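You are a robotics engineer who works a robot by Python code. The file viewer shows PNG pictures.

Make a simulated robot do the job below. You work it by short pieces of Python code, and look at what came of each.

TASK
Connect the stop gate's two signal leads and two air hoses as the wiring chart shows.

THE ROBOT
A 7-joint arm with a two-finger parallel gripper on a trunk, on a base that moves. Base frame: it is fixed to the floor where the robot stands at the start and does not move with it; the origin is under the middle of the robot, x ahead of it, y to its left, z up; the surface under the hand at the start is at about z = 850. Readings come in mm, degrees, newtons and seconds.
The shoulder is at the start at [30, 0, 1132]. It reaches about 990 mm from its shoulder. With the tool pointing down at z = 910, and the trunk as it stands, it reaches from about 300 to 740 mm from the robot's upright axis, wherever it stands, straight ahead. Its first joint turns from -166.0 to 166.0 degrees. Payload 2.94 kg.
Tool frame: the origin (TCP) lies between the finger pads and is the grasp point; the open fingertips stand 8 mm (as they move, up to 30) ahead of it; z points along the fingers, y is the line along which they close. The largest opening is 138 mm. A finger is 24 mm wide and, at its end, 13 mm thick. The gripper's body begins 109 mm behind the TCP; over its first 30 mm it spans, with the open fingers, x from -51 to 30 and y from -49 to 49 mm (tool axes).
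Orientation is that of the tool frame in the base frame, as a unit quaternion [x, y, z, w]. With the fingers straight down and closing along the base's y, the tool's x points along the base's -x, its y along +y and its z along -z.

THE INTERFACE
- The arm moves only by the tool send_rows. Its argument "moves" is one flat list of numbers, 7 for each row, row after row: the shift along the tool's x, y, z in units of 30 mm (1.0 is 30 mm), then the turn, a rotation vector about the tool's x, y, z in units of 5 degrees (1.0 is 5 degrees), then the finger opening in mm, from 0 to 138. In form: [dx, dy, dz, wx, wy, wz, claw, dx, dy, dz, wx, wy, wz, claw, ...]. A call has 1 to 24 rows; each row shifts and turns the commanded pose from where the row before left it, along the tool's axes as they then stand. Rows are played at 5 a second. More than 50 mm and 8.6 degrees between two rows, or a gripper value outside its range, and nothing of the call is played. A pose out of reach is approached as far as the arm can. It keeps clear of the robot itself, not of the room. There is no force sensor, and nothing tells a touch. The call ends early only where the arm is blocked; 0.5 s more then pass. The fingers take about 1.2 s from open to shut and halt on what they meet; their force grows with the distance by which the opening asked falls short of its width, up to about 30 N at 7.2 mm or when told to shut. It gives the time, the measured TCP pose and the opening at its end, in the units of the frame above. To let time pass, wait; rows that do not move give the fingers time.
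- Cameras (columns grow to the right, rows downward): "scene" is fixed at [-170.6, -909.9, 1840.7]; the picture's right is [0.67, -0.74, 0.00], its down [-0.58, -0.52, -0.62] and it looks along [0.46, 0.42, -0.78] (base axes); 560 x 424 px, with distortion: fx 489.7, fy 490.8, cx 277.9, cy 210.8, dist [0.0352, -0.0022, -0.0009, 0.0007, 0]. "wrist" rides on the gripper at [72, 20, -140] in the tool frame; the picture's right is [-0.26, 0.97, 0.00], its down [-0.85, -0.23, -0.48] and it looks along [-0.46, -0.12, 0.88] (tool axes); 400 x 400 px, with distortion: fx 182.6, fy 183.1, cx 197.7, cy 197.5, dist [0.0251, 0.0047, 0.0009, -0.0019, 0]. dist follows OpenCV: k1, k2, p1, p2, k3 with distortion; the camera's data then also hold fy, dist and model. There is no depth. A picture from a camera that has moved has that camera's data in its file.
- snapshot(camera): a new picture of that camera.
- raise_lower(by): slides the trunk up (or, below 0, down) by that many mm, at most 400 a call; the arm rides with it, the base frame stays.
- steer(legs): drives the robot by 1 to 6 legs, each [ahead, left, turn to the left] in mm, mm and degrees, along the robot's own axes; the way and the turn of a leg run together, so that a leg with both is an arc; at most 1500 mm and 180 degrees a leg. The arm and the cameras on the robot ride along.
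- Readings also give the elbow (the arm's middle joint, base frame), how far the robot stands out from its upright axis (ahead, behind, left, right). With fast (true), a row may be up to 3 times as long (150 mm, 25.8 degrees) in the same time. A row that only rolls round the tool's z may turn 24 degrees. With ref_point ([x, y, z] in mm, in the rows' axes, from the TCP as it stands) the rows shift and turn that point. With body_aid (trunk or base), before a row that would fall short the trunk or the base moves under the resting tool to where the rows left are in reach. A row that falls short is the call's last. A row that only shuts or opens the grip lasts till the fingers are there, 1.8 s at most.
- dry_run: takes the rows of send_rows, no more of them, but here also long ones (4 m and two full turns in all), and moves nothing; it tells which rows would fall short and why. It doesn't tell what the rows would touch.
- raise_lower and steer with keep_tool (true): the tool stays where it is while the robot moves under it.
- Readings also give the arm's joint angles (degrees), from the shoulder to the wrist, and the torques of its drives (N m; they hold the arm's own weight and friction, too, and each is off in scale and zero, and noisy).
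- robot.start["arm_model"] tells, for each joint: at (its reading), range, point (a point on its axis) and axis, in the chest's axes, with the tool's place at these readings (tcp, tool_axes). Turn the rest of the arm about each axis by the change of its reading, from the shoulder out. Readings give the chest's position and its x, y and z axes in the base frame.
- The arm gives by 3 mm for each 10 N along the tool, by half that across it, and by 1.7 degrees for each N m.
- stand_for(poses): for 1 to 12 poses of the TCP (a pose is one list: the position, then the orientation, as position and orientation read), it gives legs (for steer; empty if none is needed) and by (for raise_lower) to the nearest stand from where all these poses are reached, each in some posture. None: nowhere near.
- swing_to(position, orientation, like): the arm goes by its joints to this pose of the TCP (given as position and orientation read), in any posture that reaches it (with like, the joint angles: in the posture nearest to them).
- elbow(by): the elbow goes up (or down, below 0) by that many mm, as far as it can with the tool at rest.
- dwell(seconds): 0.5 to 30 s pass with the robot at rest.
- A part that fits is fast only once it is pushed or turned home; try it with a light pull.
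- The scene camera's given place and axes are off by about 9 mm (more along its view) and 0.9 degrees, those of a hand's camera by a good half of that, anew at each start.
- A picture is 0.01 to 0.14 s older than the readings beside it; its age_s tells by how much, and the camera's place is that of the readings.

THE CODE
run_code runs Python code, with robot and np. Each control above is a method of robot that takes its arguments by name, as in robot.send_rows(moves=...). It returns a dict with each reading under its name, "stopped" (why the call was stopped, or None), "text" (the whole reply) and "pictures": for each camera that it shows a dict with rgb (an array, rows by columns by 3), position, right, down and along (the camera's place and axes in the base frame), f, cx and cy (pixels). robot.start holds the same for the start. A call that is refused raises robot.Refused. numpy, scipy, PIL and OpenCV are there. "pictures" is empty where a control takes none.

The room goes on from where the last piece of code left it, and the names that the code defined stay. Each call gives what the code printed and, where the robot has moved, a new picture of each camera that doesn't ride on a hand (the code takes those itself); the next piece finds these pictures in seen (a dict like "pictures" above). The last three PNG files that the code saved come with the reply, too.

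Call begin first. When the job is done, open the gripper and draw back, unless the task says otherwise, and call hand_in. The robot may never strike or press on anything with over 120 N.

Request:
begin()

```text
The code runs in /workdir/runs/start0.
clock: 0.0
position: [325.4, 133.4, 1153.1]
orientation: [0.0, 1.0, 0.0, 0.001]
gripper_width: 138.0
joint angles: [-20.6, -8.7, 3.3, 115.4, 0.5, 73.4, 23.8]
joint torques: [-0.15, -6.48, 0.44, -7.87, 0.09, 0.12, -0.05]
elbow: [9.7, -5.6, 1493.4]
trunk travel left (down, up): [-352.0, 102.0]
robot x, y, heading: [-3.6, -2.3, -0.1]
stands out: [376.0, 283.0, 283.0, 283.0]
chest position: [-0.7, 0.3, 1130.9]
chest axes: [[1.0, 0.0, 0.0], [0.0, 1.0, 0.0], [0.0, 0.0, 1.0]]
at 0 s; pictures: scene
```

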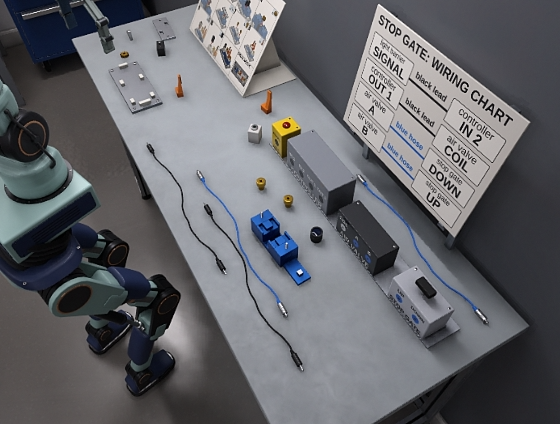

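```python
from PIL import Image
import cv2
print({k:v for k,v in robot.start.items() if k not in('pictures',)})
print(robot.start['pictures'].keys())
def save(p,name,scale=1,crop=None):
    im=p['rgb'] if isinstance(p,dict) else p
    if crop: im=im[crop[1]:crop[3],crop[0]:crop[2]]
    im=cv2.resize(np.ascontiguousarray(im),None,fx=scale,fy=scale,interpolation=cv2.INTER_CUBIC)
    Image.fromarray(im).save(name)
s=robot.snapshot(camera='scene'); w=robot.snapshot(camera='wrist')
print(s['text']); print({k:v for k,v in w['pictures']['wrist'].items() if k!='rgb'})
save(s['pictures']['scene'],'scene.png',2.5); save(w['pictures']['wrist'],'wrist.png',2)
```

```text
{'stopped': None, 'text': 'clock: 0.0\nposition: [325.4, 133.4, 1153.1]\norientation: [0.0, 1.0, 0.0, 0.001]\ngripper_width: 138.0\njoint angles: [-20.6, -8.7, 3.3, 115.4, 0.5, 73.4, 23.8]\njoint torques: [-0.15, -6.48, 0.44, -7.87, 0.09, 0.12, -0.05]\nelbow: [9.7, -5.6, 1493.4]\ntrunk travel left (down, up): [-352.0, 102.0]\nrobot x, y, heading: [-3.6, -2.3, -0.1]\nstands out: [376.0, 283.0, 283.0, 283.0]\nchest position: [-0.7, 0.3, 1130.9]\nchest axes: [[1.0, 0.0, 0.0], [0.0, 1.0, 0.0], [0.0, 0.0, 1.0]]', 'clock': 0.0, 'position': [325.4, 133.4, 1153.1], 'orientation': [0.0, 1.0, 0.0, 0.001], 'gripper_width': 138.0, 'joint angles': [-20.6, -8.7, 3.3, 115.4, 0.5, 73.4, 23.8], 'joint torques': [-0.15, -6.48, 0.44, -7.87, 0.09, 0.12, -0.05], 'elbow': [9.7, -5.6, 1493.4], 'trunk travel left (down, up)': [-352.0, 102.0], 'robot x, y, heading': [-3.6, -2.3, -0.1], 'stands out': [376.0, 283.0, 283.0, 283.0], 'chest position': [-0.7, 0.3, 1130.9], 'chest axes': [[1.0, 0.0, 0.0], [0.0, 1.0, 0.0], [0.0, 0.0, 1.0]], 'arm_model': {'at': [-20.64, -8.74, 3.33, 115.37, 0.53, 73.36, 23.78], 'range': [[-164.0, 164.0], [-84.0, 118.0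], [-147.0, 147.0], [2.0, 147.0], [-164.0, 164.0], [-115.0, 115.0], [-172.0, 172.0]], 'point': [[30.0, 0.0, -140.0], [30.0, 0.0, 0.0], [14.6, -5.8, 106.7], [9.7, -5.5, 361.0], [116.7, 42.0, 361.7], [325.4, 133.9, 293.6], [325.4, 133.9, 223.6]], 'axis': [[0.0, 0.0, -1.0], [-0.3526, 0.9358, 0.0], [-0.1423, -0.0536, 0.9884], [-0.4057, 0.914, -0.0088], [0.8768, 0.3864, -0.2863], [-0.4032, 0.9151, 0.0001], [0.0, 0.0001, -1.0]], 'slides': [False, False, False, False, False, False, False], 'tcp': [325.4, 134.0, 21.6], 'tool_axes': [[-1.0, 0.0, 0.0], [0.0, 1.0, 0.0001], [0.0, 0.0001, -1.0]]}}
dict_keys(['scene', 'wrist'])
taken
{'position': array([ 251.7,  152.3, 1293.1]), 'right': array([ 2.616e-01,  9.652e-01, -6.000e-04]), 'down': array([ 0.849 , -0.2299,  0.4758]), 'along': array([ 0.4591, -0.125 , -0.8795]), 'f': 182.6, 'cx': 197.7, 'cy': 197.5, 'fy': 183.1, 'dist': array([ 0.0251,  0.0047,  0.0009, -0.0019,  0.    ]), 'model': 'radial', 'age_s': 0.031}
at 0 s; pictures: scene.png, wrist.png
```

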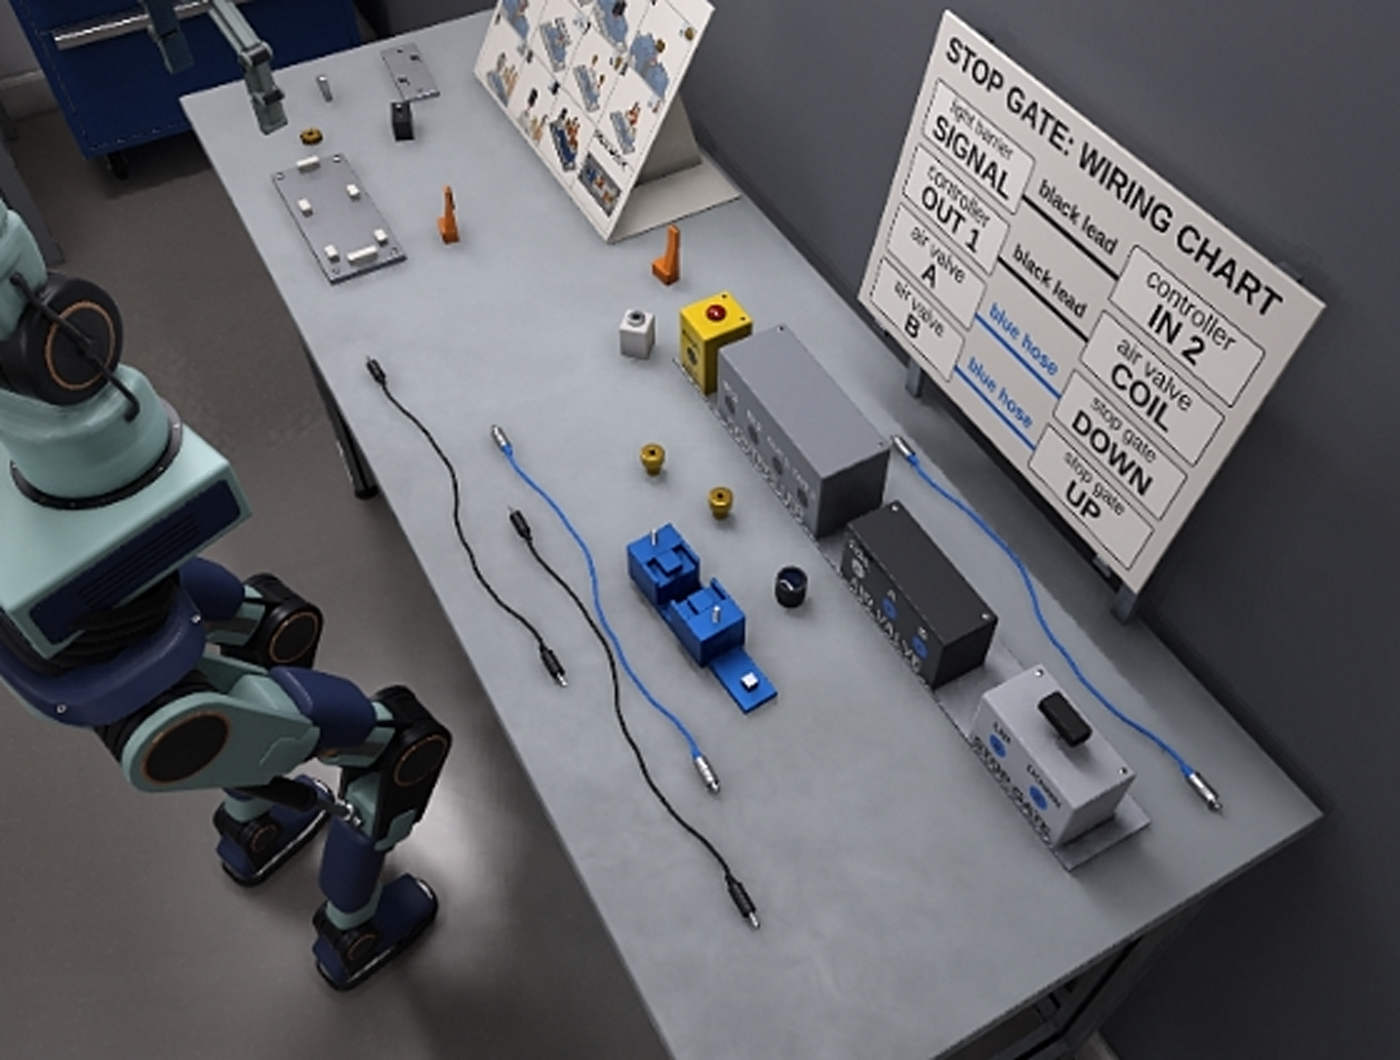

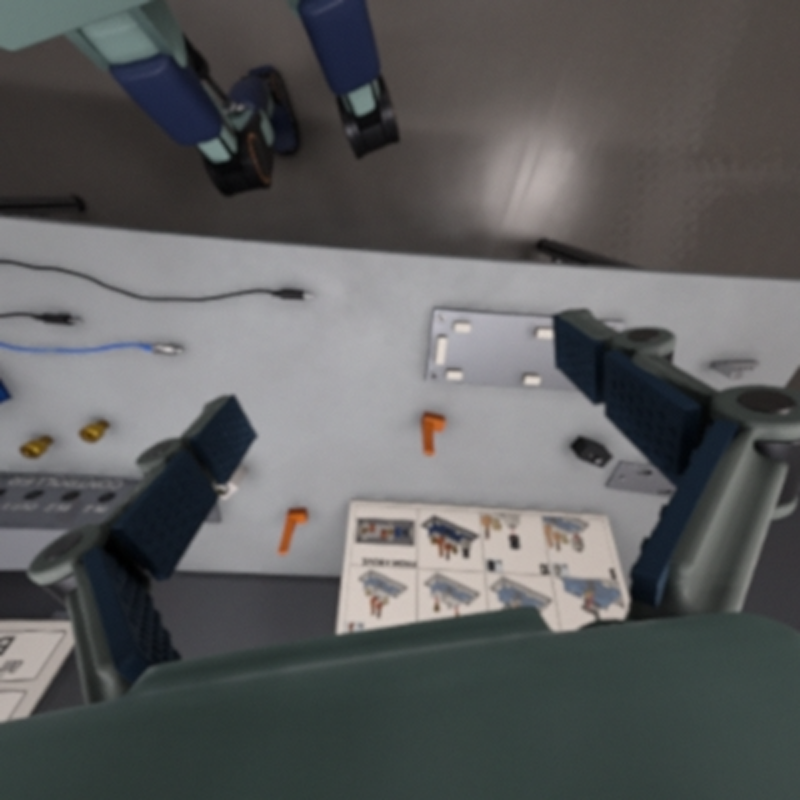

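```python
from scipy.spatial.transform import Rotation as Rot
np.set_printoptions(precision=1,suppress=True,linewidth=150)
def Kd(p): return np.array([[p['f'],0,p['cx']],[0,p.get('fy',p['f']),p['cy']],[0,0,1.]]), np.array(p['dist'],float)
def Rc(p):
    M=np.array([p['right'],p['down'],p['along']],float).T
    u,s_,vt=np.linalg.svd(M); return u@vt
def ray(p,uv):
    K,d=Kd(p); n=cv2.undistortPoints(np.array([[uv]],float),K,d)[0,0]
    r=Rc(p)@np.array([n[0],n[1],1.]); return np.array(p['position'],float),r/np.linalg.norm(r)
def onz(p,uv,z=850):
    o,r=ray(p,uv); return o+r*(z-o[2])/r[2]
def onx(p,uv,x):
    o,r=ray(p,uv); return o+r*(x-o[0])/r[0]
def proj(p,P):
    P=np.atleast_2d(np.array(P,float)); K,d=Kd(p)
    c=(P-np.array(p['position']))@Rc(p)
    return cv2.projectPoints(c,np.zeros(3),np.zeros(3),K,d)[0][:,0]
def tri(obs):
    A=np.zeros((3,3));b=np.zeros(3)
    rs=[ray(p,uv) for p,uv in obs]
    for o,r in rs:
        M=np.eye(3)-np.outer(r,r);A+=M;b+=M@o
    X=np.linalg.solve(A,b)
    return X,[np.linalg.norm(np.cross(X-o,r)) for o,r in rs]
S0=s['pictures']['scene']
pts={'L1a':(375,370),'L1b':(553,666),'L2a':(518,523),'L2b':(743,902),'H1a':(501,440),'H1b':(707,775),'H2a':(902,447),'H2b':(1205,792),
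'blueblk_l':(630,580),'blueblk_r':(750,712),'brass1':(652,470),'brass2':(720,513),'knob':(790,597),'white':(636,352),'plate_fl':(675,362),'plate_fr':(1068,868),'plate_br':(1150,824),
'yellow_fr':(706,394),'ctrl_fr':(816,540),'valve_fr':(933,688),'gate_fr':(1055,846),'gate_br':(1115,815),'tab_fl':(182,98),'tab_br':(1322,815),'tab_f':(670,1055),'chartfoot':(1125,620),'chartfoot2':(912,395),'orange':(665,280)}
for k,v in pts.items(): print(k,onz(S0,(np.array(v)+.5)/2.5-.5,852))
save(S0,'a.png',6,(260,110,460,360))
```

```text
L1a [338.8  48.7 852. ]
L1b [ 200.  -391.7  852. ]
L2a [ 295.8 -238.8  852. ]
L2b [ 147.4 -674.8  852. ]
H1a [ 362.5 -139.1  852. ]
H1b [ 213.4 -575.6  852. ]
H2a [ 649.  -470.6  852. ]
H2b [ 495.1 -908.7  852. ]
blueblk_l [ 321.3 -375.6  852. ]
blueblk_r [ 287.6 -562.4  852. ]
brass1 [ 442.  -291.5  852. ]
brass2 [ 446.5 -385.1  852. ]
knob [ 412.7 -507.3  852. ]
white [ 562.  -152.2  852. ]
plate_fl [ 580.3 -197.2  852. ]
plate_fr [ 354.  -857.6  852. ]
plate_br [ 435.9 -888.4  852. ]
yellow_fr [ 565.9 -258.3  852. ]
ctrl_fr [ 485.8 -481.6  852. ]
valve_fr [ 422.  -672.2  852. ]
gate_fr [ 363.6 -839.2  852. ]
gate_br [ 423.1 -862.1  852. ]
tab_fl [501.5 680.5 852. ]
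tab_br [ 542.8 -992.4  852. ]
tab_f [  19.1 -711.5  852. ]
chartfoot [ 609.8 -765.1  852. ]
chartfoot2 [ 720.7 -431.9  852. ]
orange [677.8 -90.2 852. ]
at 0 s; pictures: a.png
```

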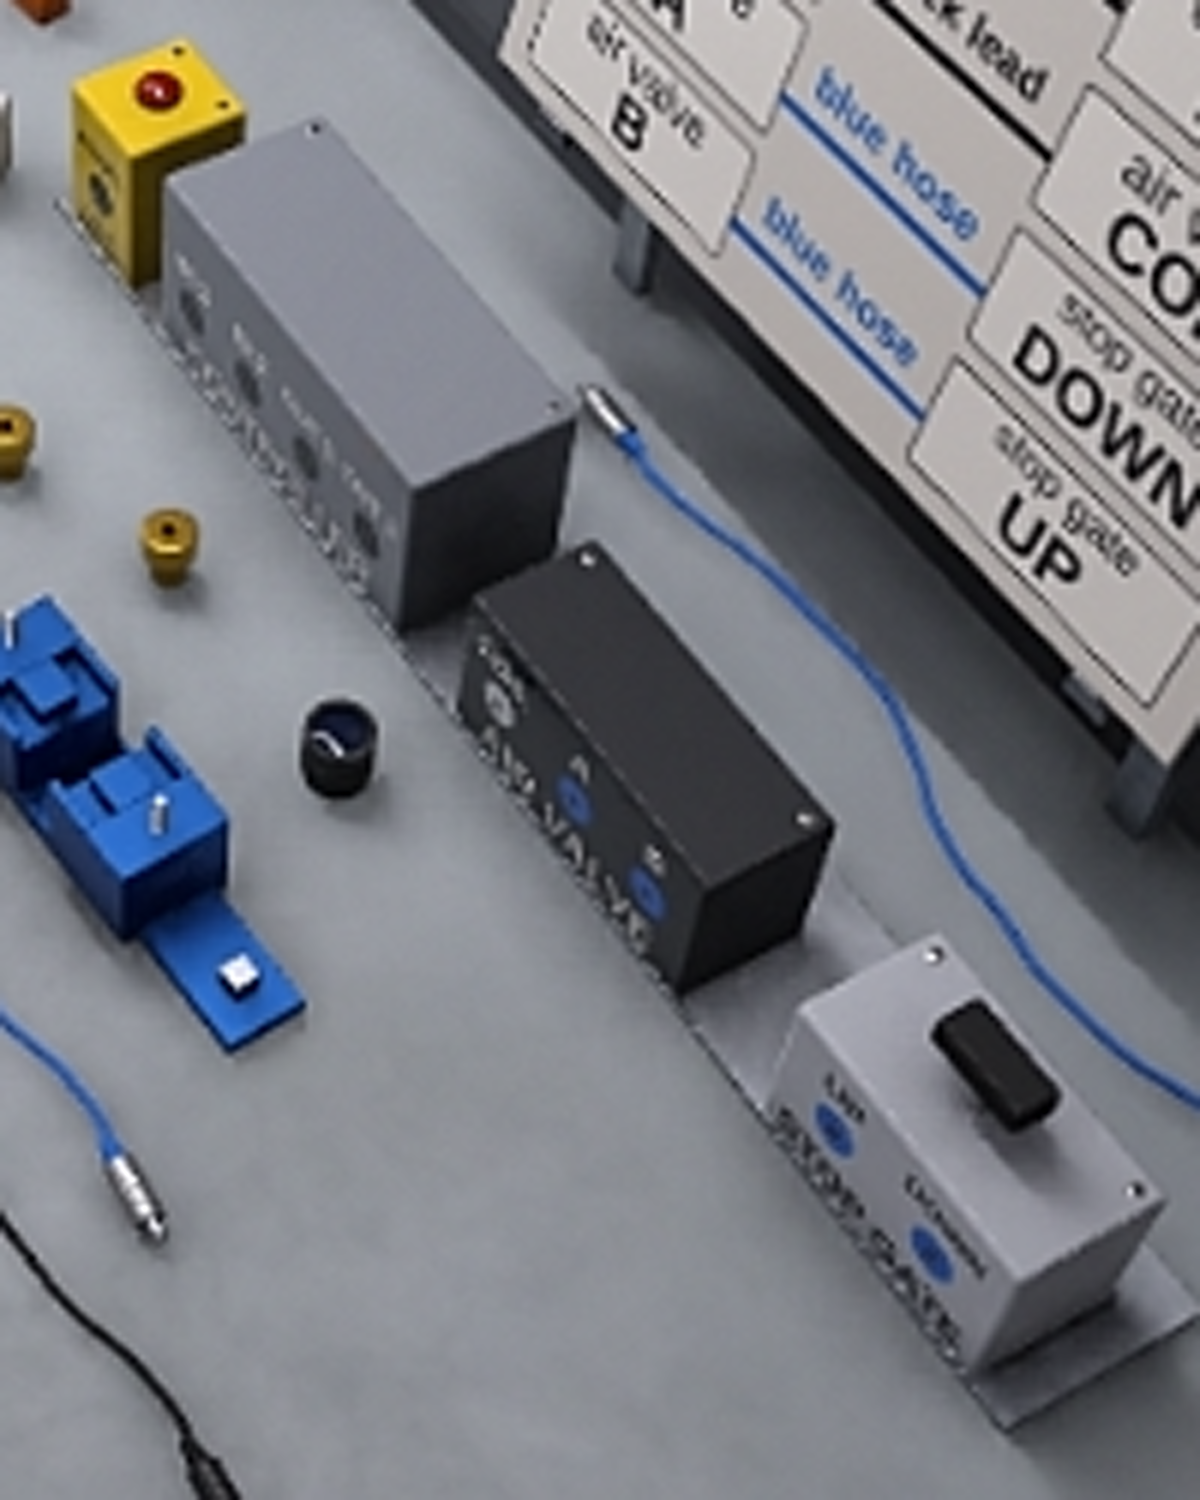

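```python
TH=np.radians(-19.0)
RT=Rot.from_rotvec([0,0,TH]).as_matrix()   # table frame -> base
def T2B(P): return RT@np.array(P,float)
def B2T(P): return RT.T@np.array(P,float)
last=robot.start
def show(r):
    print('t',r['clock'],'T',B2T(r['position']),'w',r['gripper_width'],'stop',r['stopped'],'q',r['joint angles'])
r=robot.steer(legs=[[0,0,-19],[0,-300,0]]); last=r
print(r['text'])
w=robot.snapshot(camera='wrist'); save(w['pictures']['wrist'],'wrist.png',2)
print(w.keys())
```

```text
clock: 4.1
position: [255.1, -262.6, 1154.0]
orientation: [0.161, 0.987, 0.001, 0.0]
gripper_width: 138.0
joint angles: [-20.6, -8.8, 3.3, 115.4, 0.6, 73.3, 23.7]
joint torques: [0.17, -6.24, 0.62, -7.79, 0.1, 0.12, -0.03]
elbow: [-89.3, -295.4, 1490.9]
trunk travel left (down, up): [-352.0, 102.0]
robot x, y, heading: [-97.2, -287.1, -18.5]
stands out: [376.0, 283.0, 283.0, 283.0]
chest position: [-95.8, -287.3, 1132.0]
chest axes: [[0.9487, -0.3163, 0.0], [0.3163, 0.9487, 0.0004], [-0.0001, -0.0004, 1.0]]
dict_keys(['stopped', 'text', 'taken', 'pictures'])
at 4 s; pictures: scene, wrist.png
```

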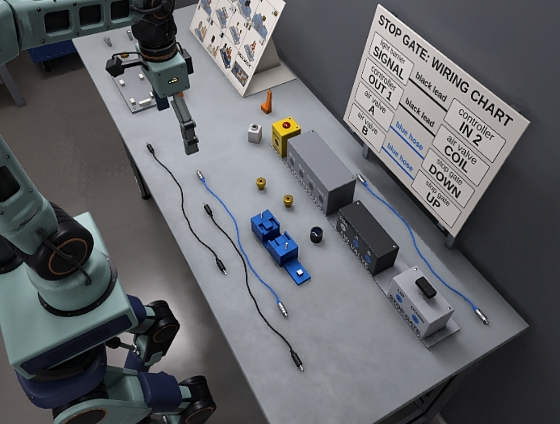

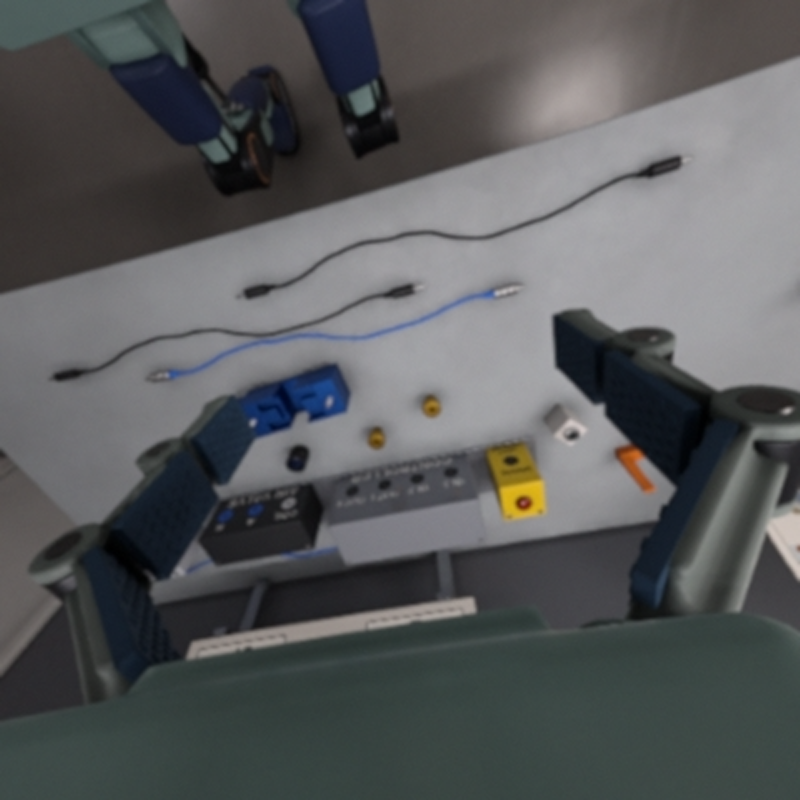

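```python
RD=np.diag([-1.,1,-1])
def ori(yaw=0,pitch=0,roll=0):
    # table frame; pitch>0 tips the fingers toward +X (after yaw)
    return (Rot.from_euler('z',yaw,degrees=True)*Rot.from_euler('y',-pitch,degrees=True)*Rot.from_euler('x',roll,degrees=True)).as_matrix()@RD
def pose(r=None):
    r=r or last
    return B2T(r['position']), RT.T@Rot.from_quat(r['orientation']).as_matrix()
GR=138.
def rows_to(P0,R0,P1,R1,g,step=30,rstep=6):
    dv=Rot.from_matrix(R0.T@R1).as_rotvec()
    n=max(1,int(np.ceil(max(np.linalg.norm(P1-P0)/step,np.degrees(np.linalg.norm(dv))/rstep))))
    rows=[];R=R0
    for i in range(n):
        rows.append(list(R.T@(P1-P0)/n/30)+list(np.degrees(dv)/n/5)+[g])
        R=R@Rot.from_rotvec(dv/n).as_matrix()
    return rows
def play(rows,**kw):
    global last
    for i in range(0,len(rows),24):
        r=robot.send_rows(moves=[float(x) for row in rows[i:i+24] for x in row],**kw); last=r
        if r['stopped']: print('STOPPED',r['stopped']); break
    return r
def eul(R):
    e=Rot.from_matrix(R@RD).as_euler('ZYX',degrees=True); return np.array([e[0],-e[1],e[2]])
def st():
    P,R=pose(); print('t',last['clock'],'P',P,'ypr',eul(R),'w',last['gripper_width'],'q',last['joint angles'])
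def go(P=None,R=None,step=30,rstep=6,g=None,quiet=False,**kw):
    global GR
    if g is not None: GR=g
    P0,R0=pose()
    P1=P0 if P is None else np.array(P,float); R1=R0 if R is None else R
    r=play(rows_to(P0,R0,P1,R1,GR,step,rstep),**kw)
    if not quiet: st()
    return r
def toT(p):
    q=dict(p)
    for k in('position','right','down','along'): q[k]=B2T(p[k])
    return q
PICS={}
def snap(name=None,cam='wrist',scale=2.5,crop=None):
    p=toT(robot.snapshot(camera=cam)['pictures'][cam]); p['tcp']=pose(); p['w']=last['gripper_width']
    if name: PICS[name]=p; save(p,name+'.png',scale,crop)
    return p
ST=toT(S0)
r=go([480,-170,1010],ori(0,20)); print(r['text']); snap('c1')
```

```text
t 6.3 P [ 480.9 -170.4 1009.1] ypr [ 0.1 19.9 -0.1] w 138.0 q [-18.9, 10.8, 0.8, 122.3, -14.3, 29.0, 31.5]
clock: 6.3
position: [399.2, -317.7, 1009.1]
orientation: [0.162, 0.972, -0.029, 0.17]
gripper_width: 138.0
joint angles: [-18.9, 10.8, 0.8, 122.3, -14.3, 29.0, 31.5]
joint torques: [-0.17, -11.32, 0.19, -6.9, -0.07, -0.46, -0.03]
elbow: [34.3, -294.9, 1479.1]
joints allow a turn about the tool's z of: [210.0, -250.0]
trunk travel left (down, up): [-352.0, 102.0]
robot x, y, heading: [-97.2, -286.9, -18.5]
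stands out: [495.0, 283.0, 283.0, 283.0]
chest position: [-96.6, -286.1, 1131.2]
chest axes: [[0.9487, -0.3162, 0.0003], [0.3162, 0.9487, 0.0001], [-0.0003, 0.0, 1.0]]
at 6 s; pictures: scene, c1.png
```

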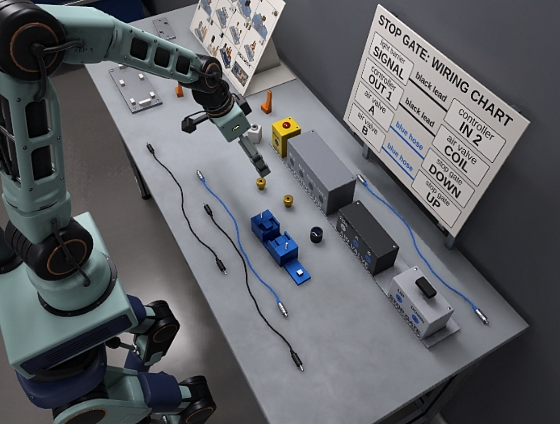

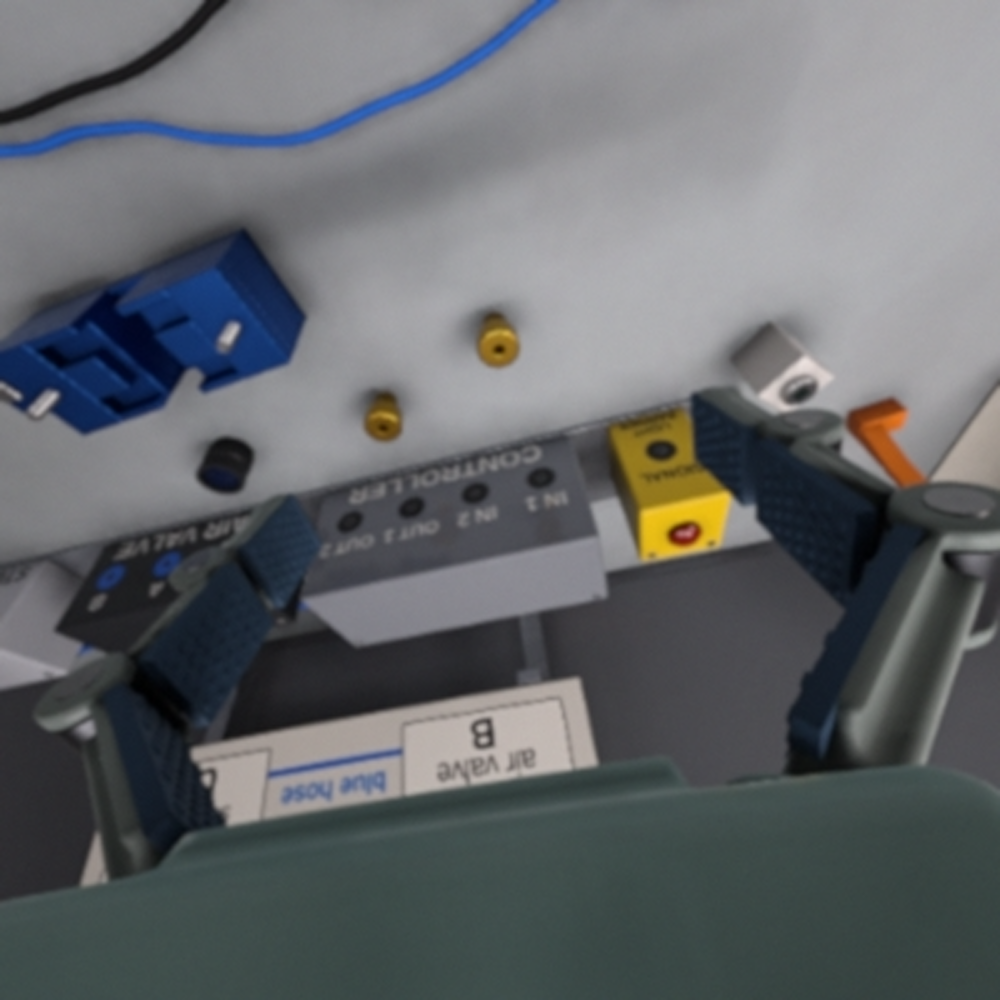

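```python
for i,Y in enumerate([-60,-200,-420]):
    go([560,Y,950],ori(0,20)); snap(f'c{i+2}')
```

```text
t 7.8 P [560.1 -57.2 950.9] ypr [ 0.1 20.2 -0.1] w 138.0 q [-29.3, 31.7, -0.6, 101.2, -19.0, 30.8, 44.4]
t 9.3 P [ 559.2 -200.6  950.2] ypr [ 0.  19.9  0.4] w 138.0 q [-9.0, 25.4, 3.9, 112.5, -14.2, 23.2, 24.8]
t 11.3 P [ 558.8 -422.1  947.6] ypr [-0.1 20.   0.1] w 138.0 q [29.0, 27.0, 15.7, 111.6, -4.4, 23.1, -11.7]
at 11 s; pictures: scene, c2.png, c3.png, c4.png
```

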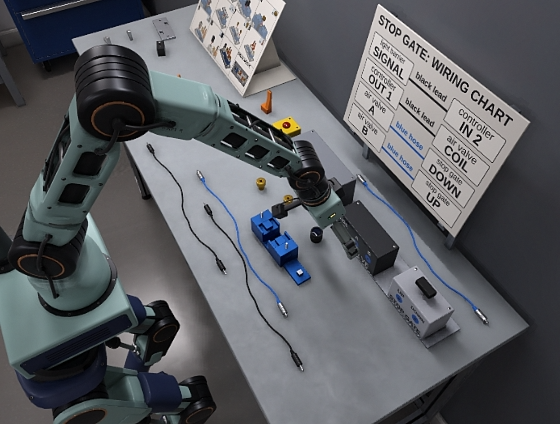

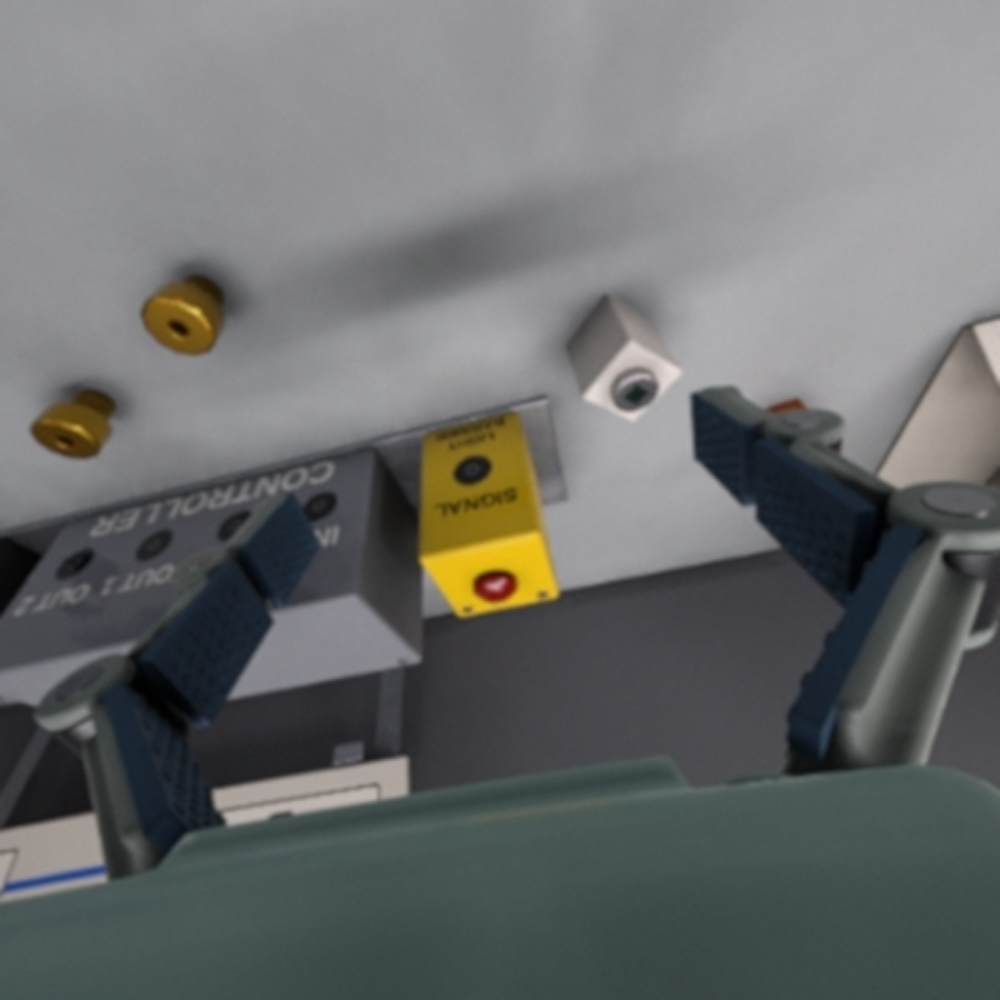

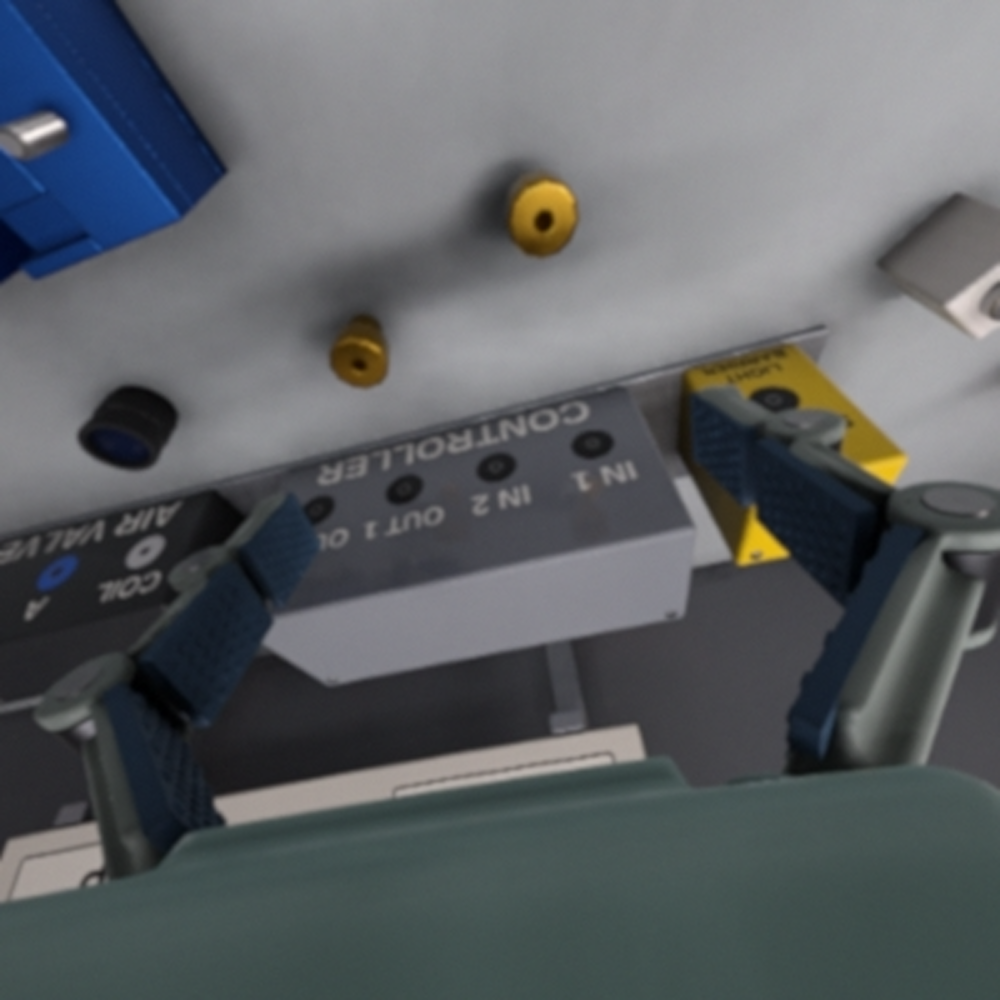

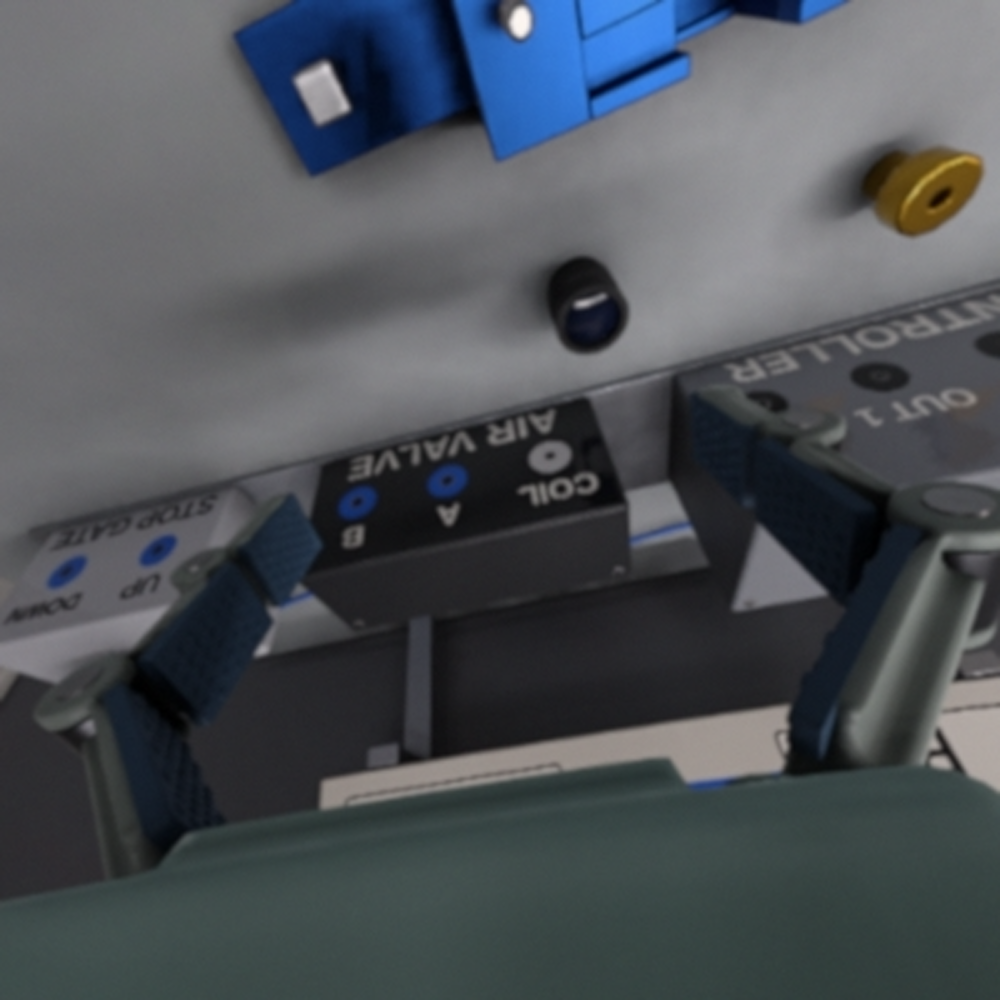

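```python
go([560,-610,950],ori(0,20)); snap('c5')
go([560,-560,975],ori(40,10)); snap('c6')
go([560,-330,975],ori(40,10)); snap('c7')
```

```text
t 13.1 P [ 559.5 -608.6  952.2] ypr [-0.1 20.   0.1] w 138.0 q [50.4, 37.6, 20.3, 93.3, -1.4, 34.4, -34.1]
t 14.9 P [ 556.9 -559.   975.3] ypr [40.1  9.9 -0.2] w 138.0 q [49.9, 41.5, 29.3, 82.7, -11.9, 56.1, -60.9]
t 17.0 P [ 563.  -329.7  971.5] ypr [39.8  9.7 -0.4] w 138.0 q [30.2, 31.9, 30.6, 99.7, -12.8, 45.4, -35.4]
at 17 s; pictures: scene, c5.png, c6.png, c7.png
```

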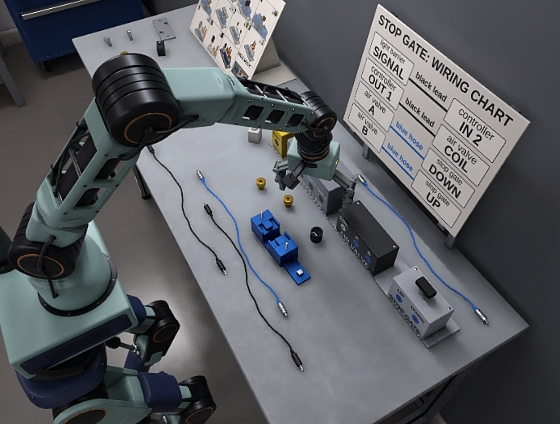

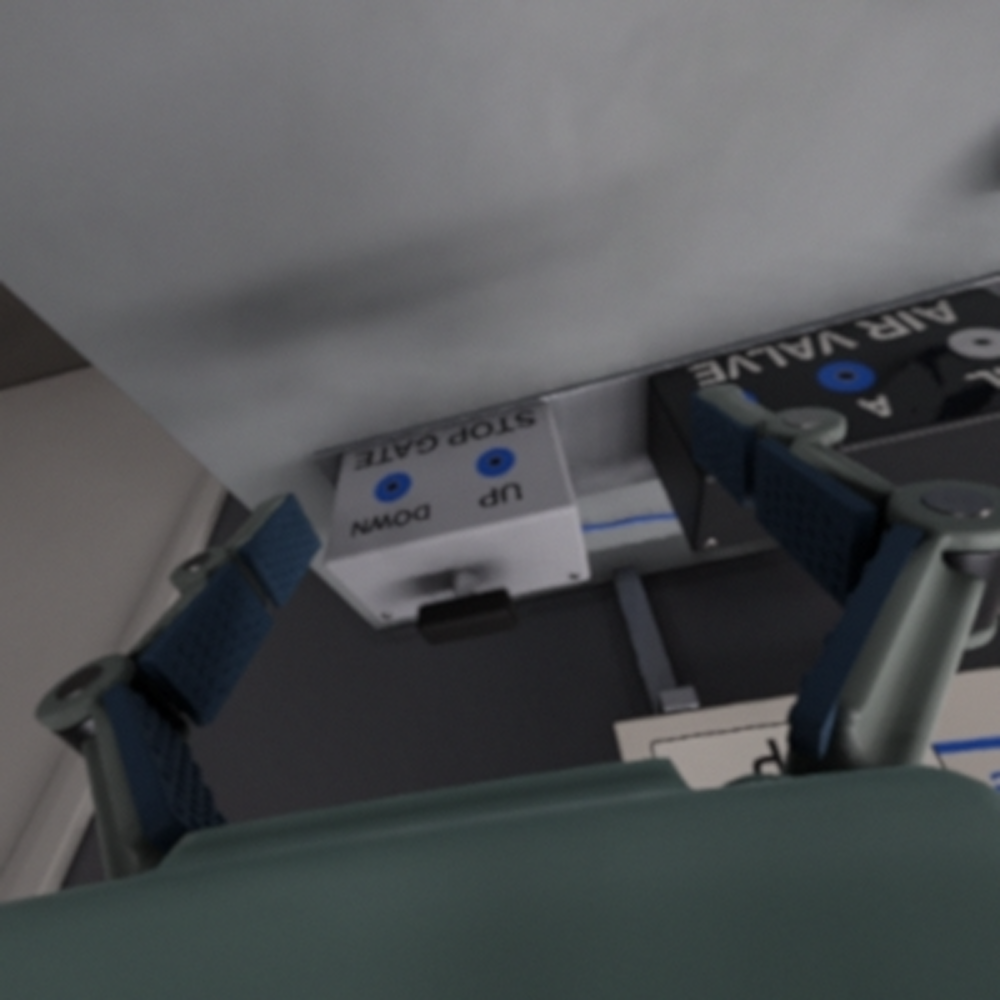

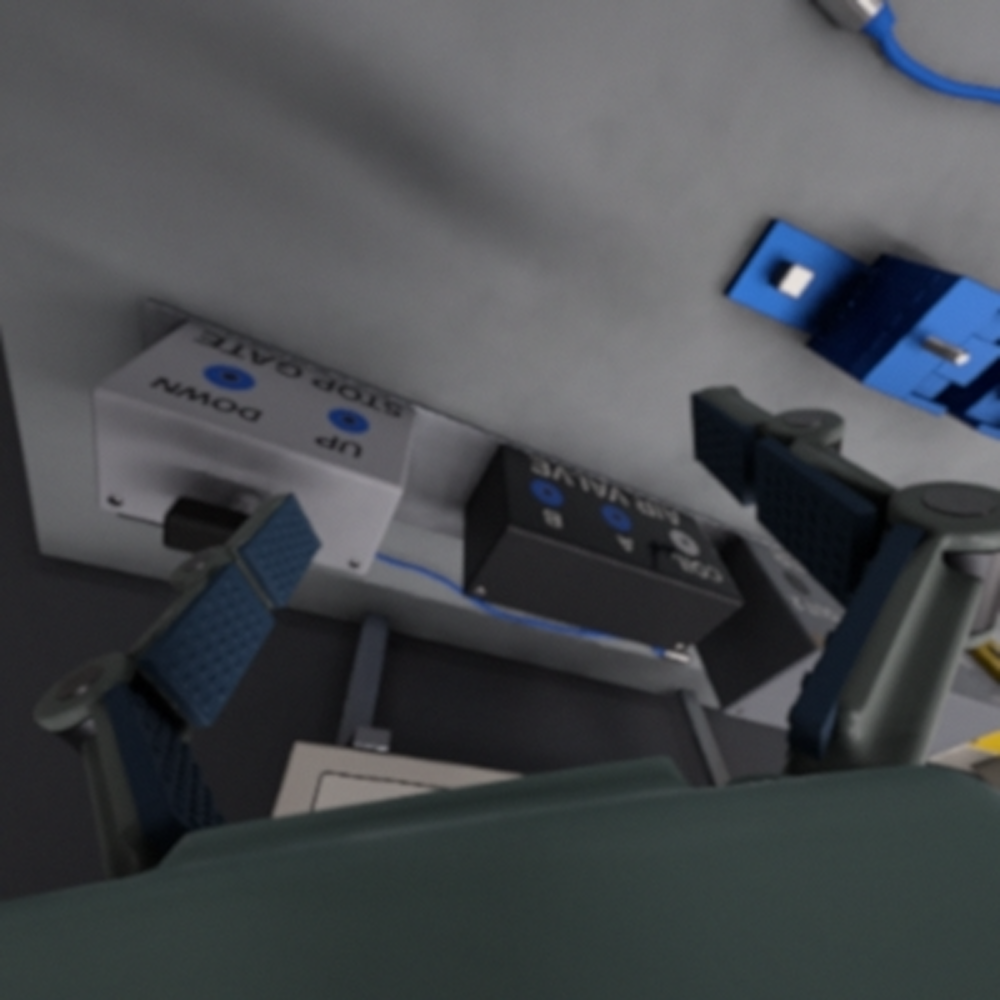

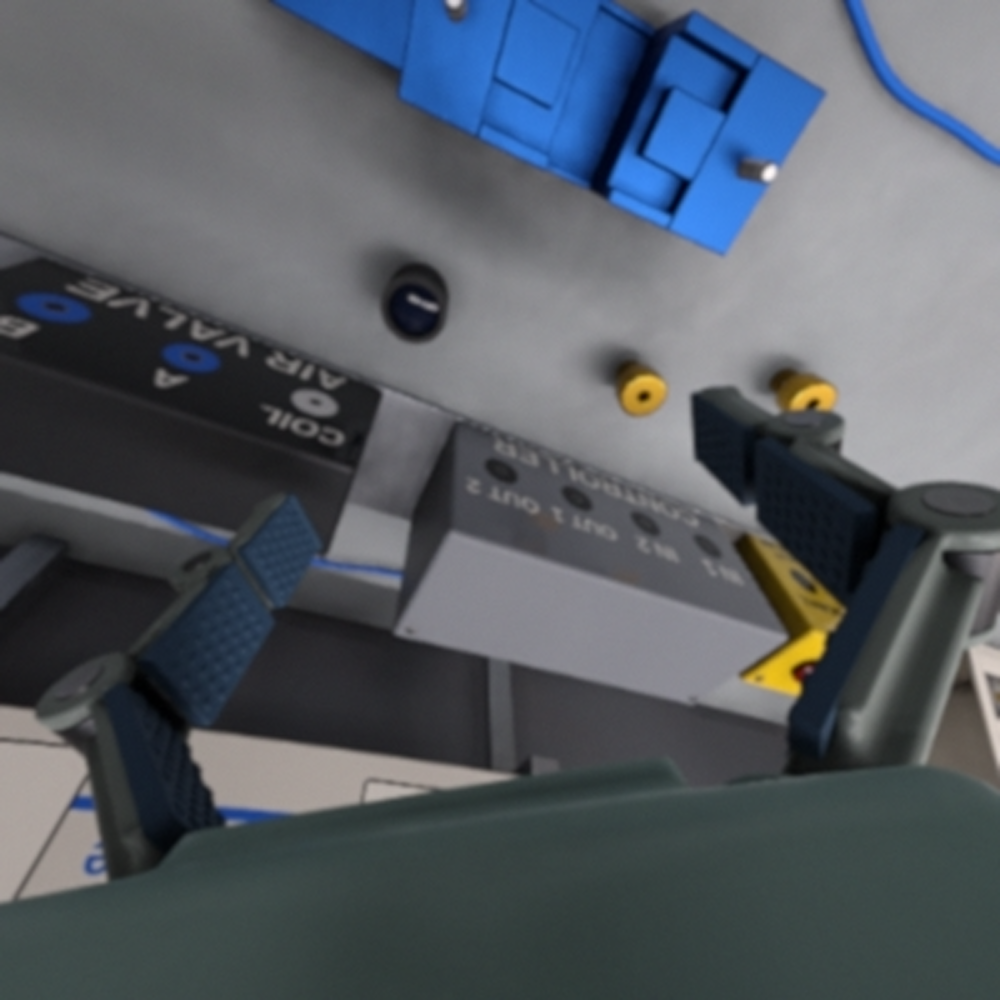

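```python
go([560,-330,975],ori(-45,10)); snap('c8')
go([560,-120,975],ori(-45,10)); snap('c9')
go([580,-200,990],ori(0,0)); snap('c10')
```

```text
t 20.4 P [ 559.8 -331.2  978.3] ypr [-44.9   9.9  -0. ] w 138.0 q [1.7, 27.6, 2.0, 100.3, -11.2, 45.6, 52.9]
t 22.5 P [ 560.8 -122.3  977.1] ypr [-44.9   9.9   0.1] w 138.0 q [-19.4, 33.9, 4.6, 90.0, -14.8, 53.3, 77.2]
t 24.5 P [ 579.1 -197.9  988.7] ypr [ 0.1  0.4 -0.1] w 138.0 q [1.8, 36.4, 17.8, 84.7, -12.0, 60.5, 19.0]
at 25 s; pictures: scene, c8.png, c9.png, c10.png
```

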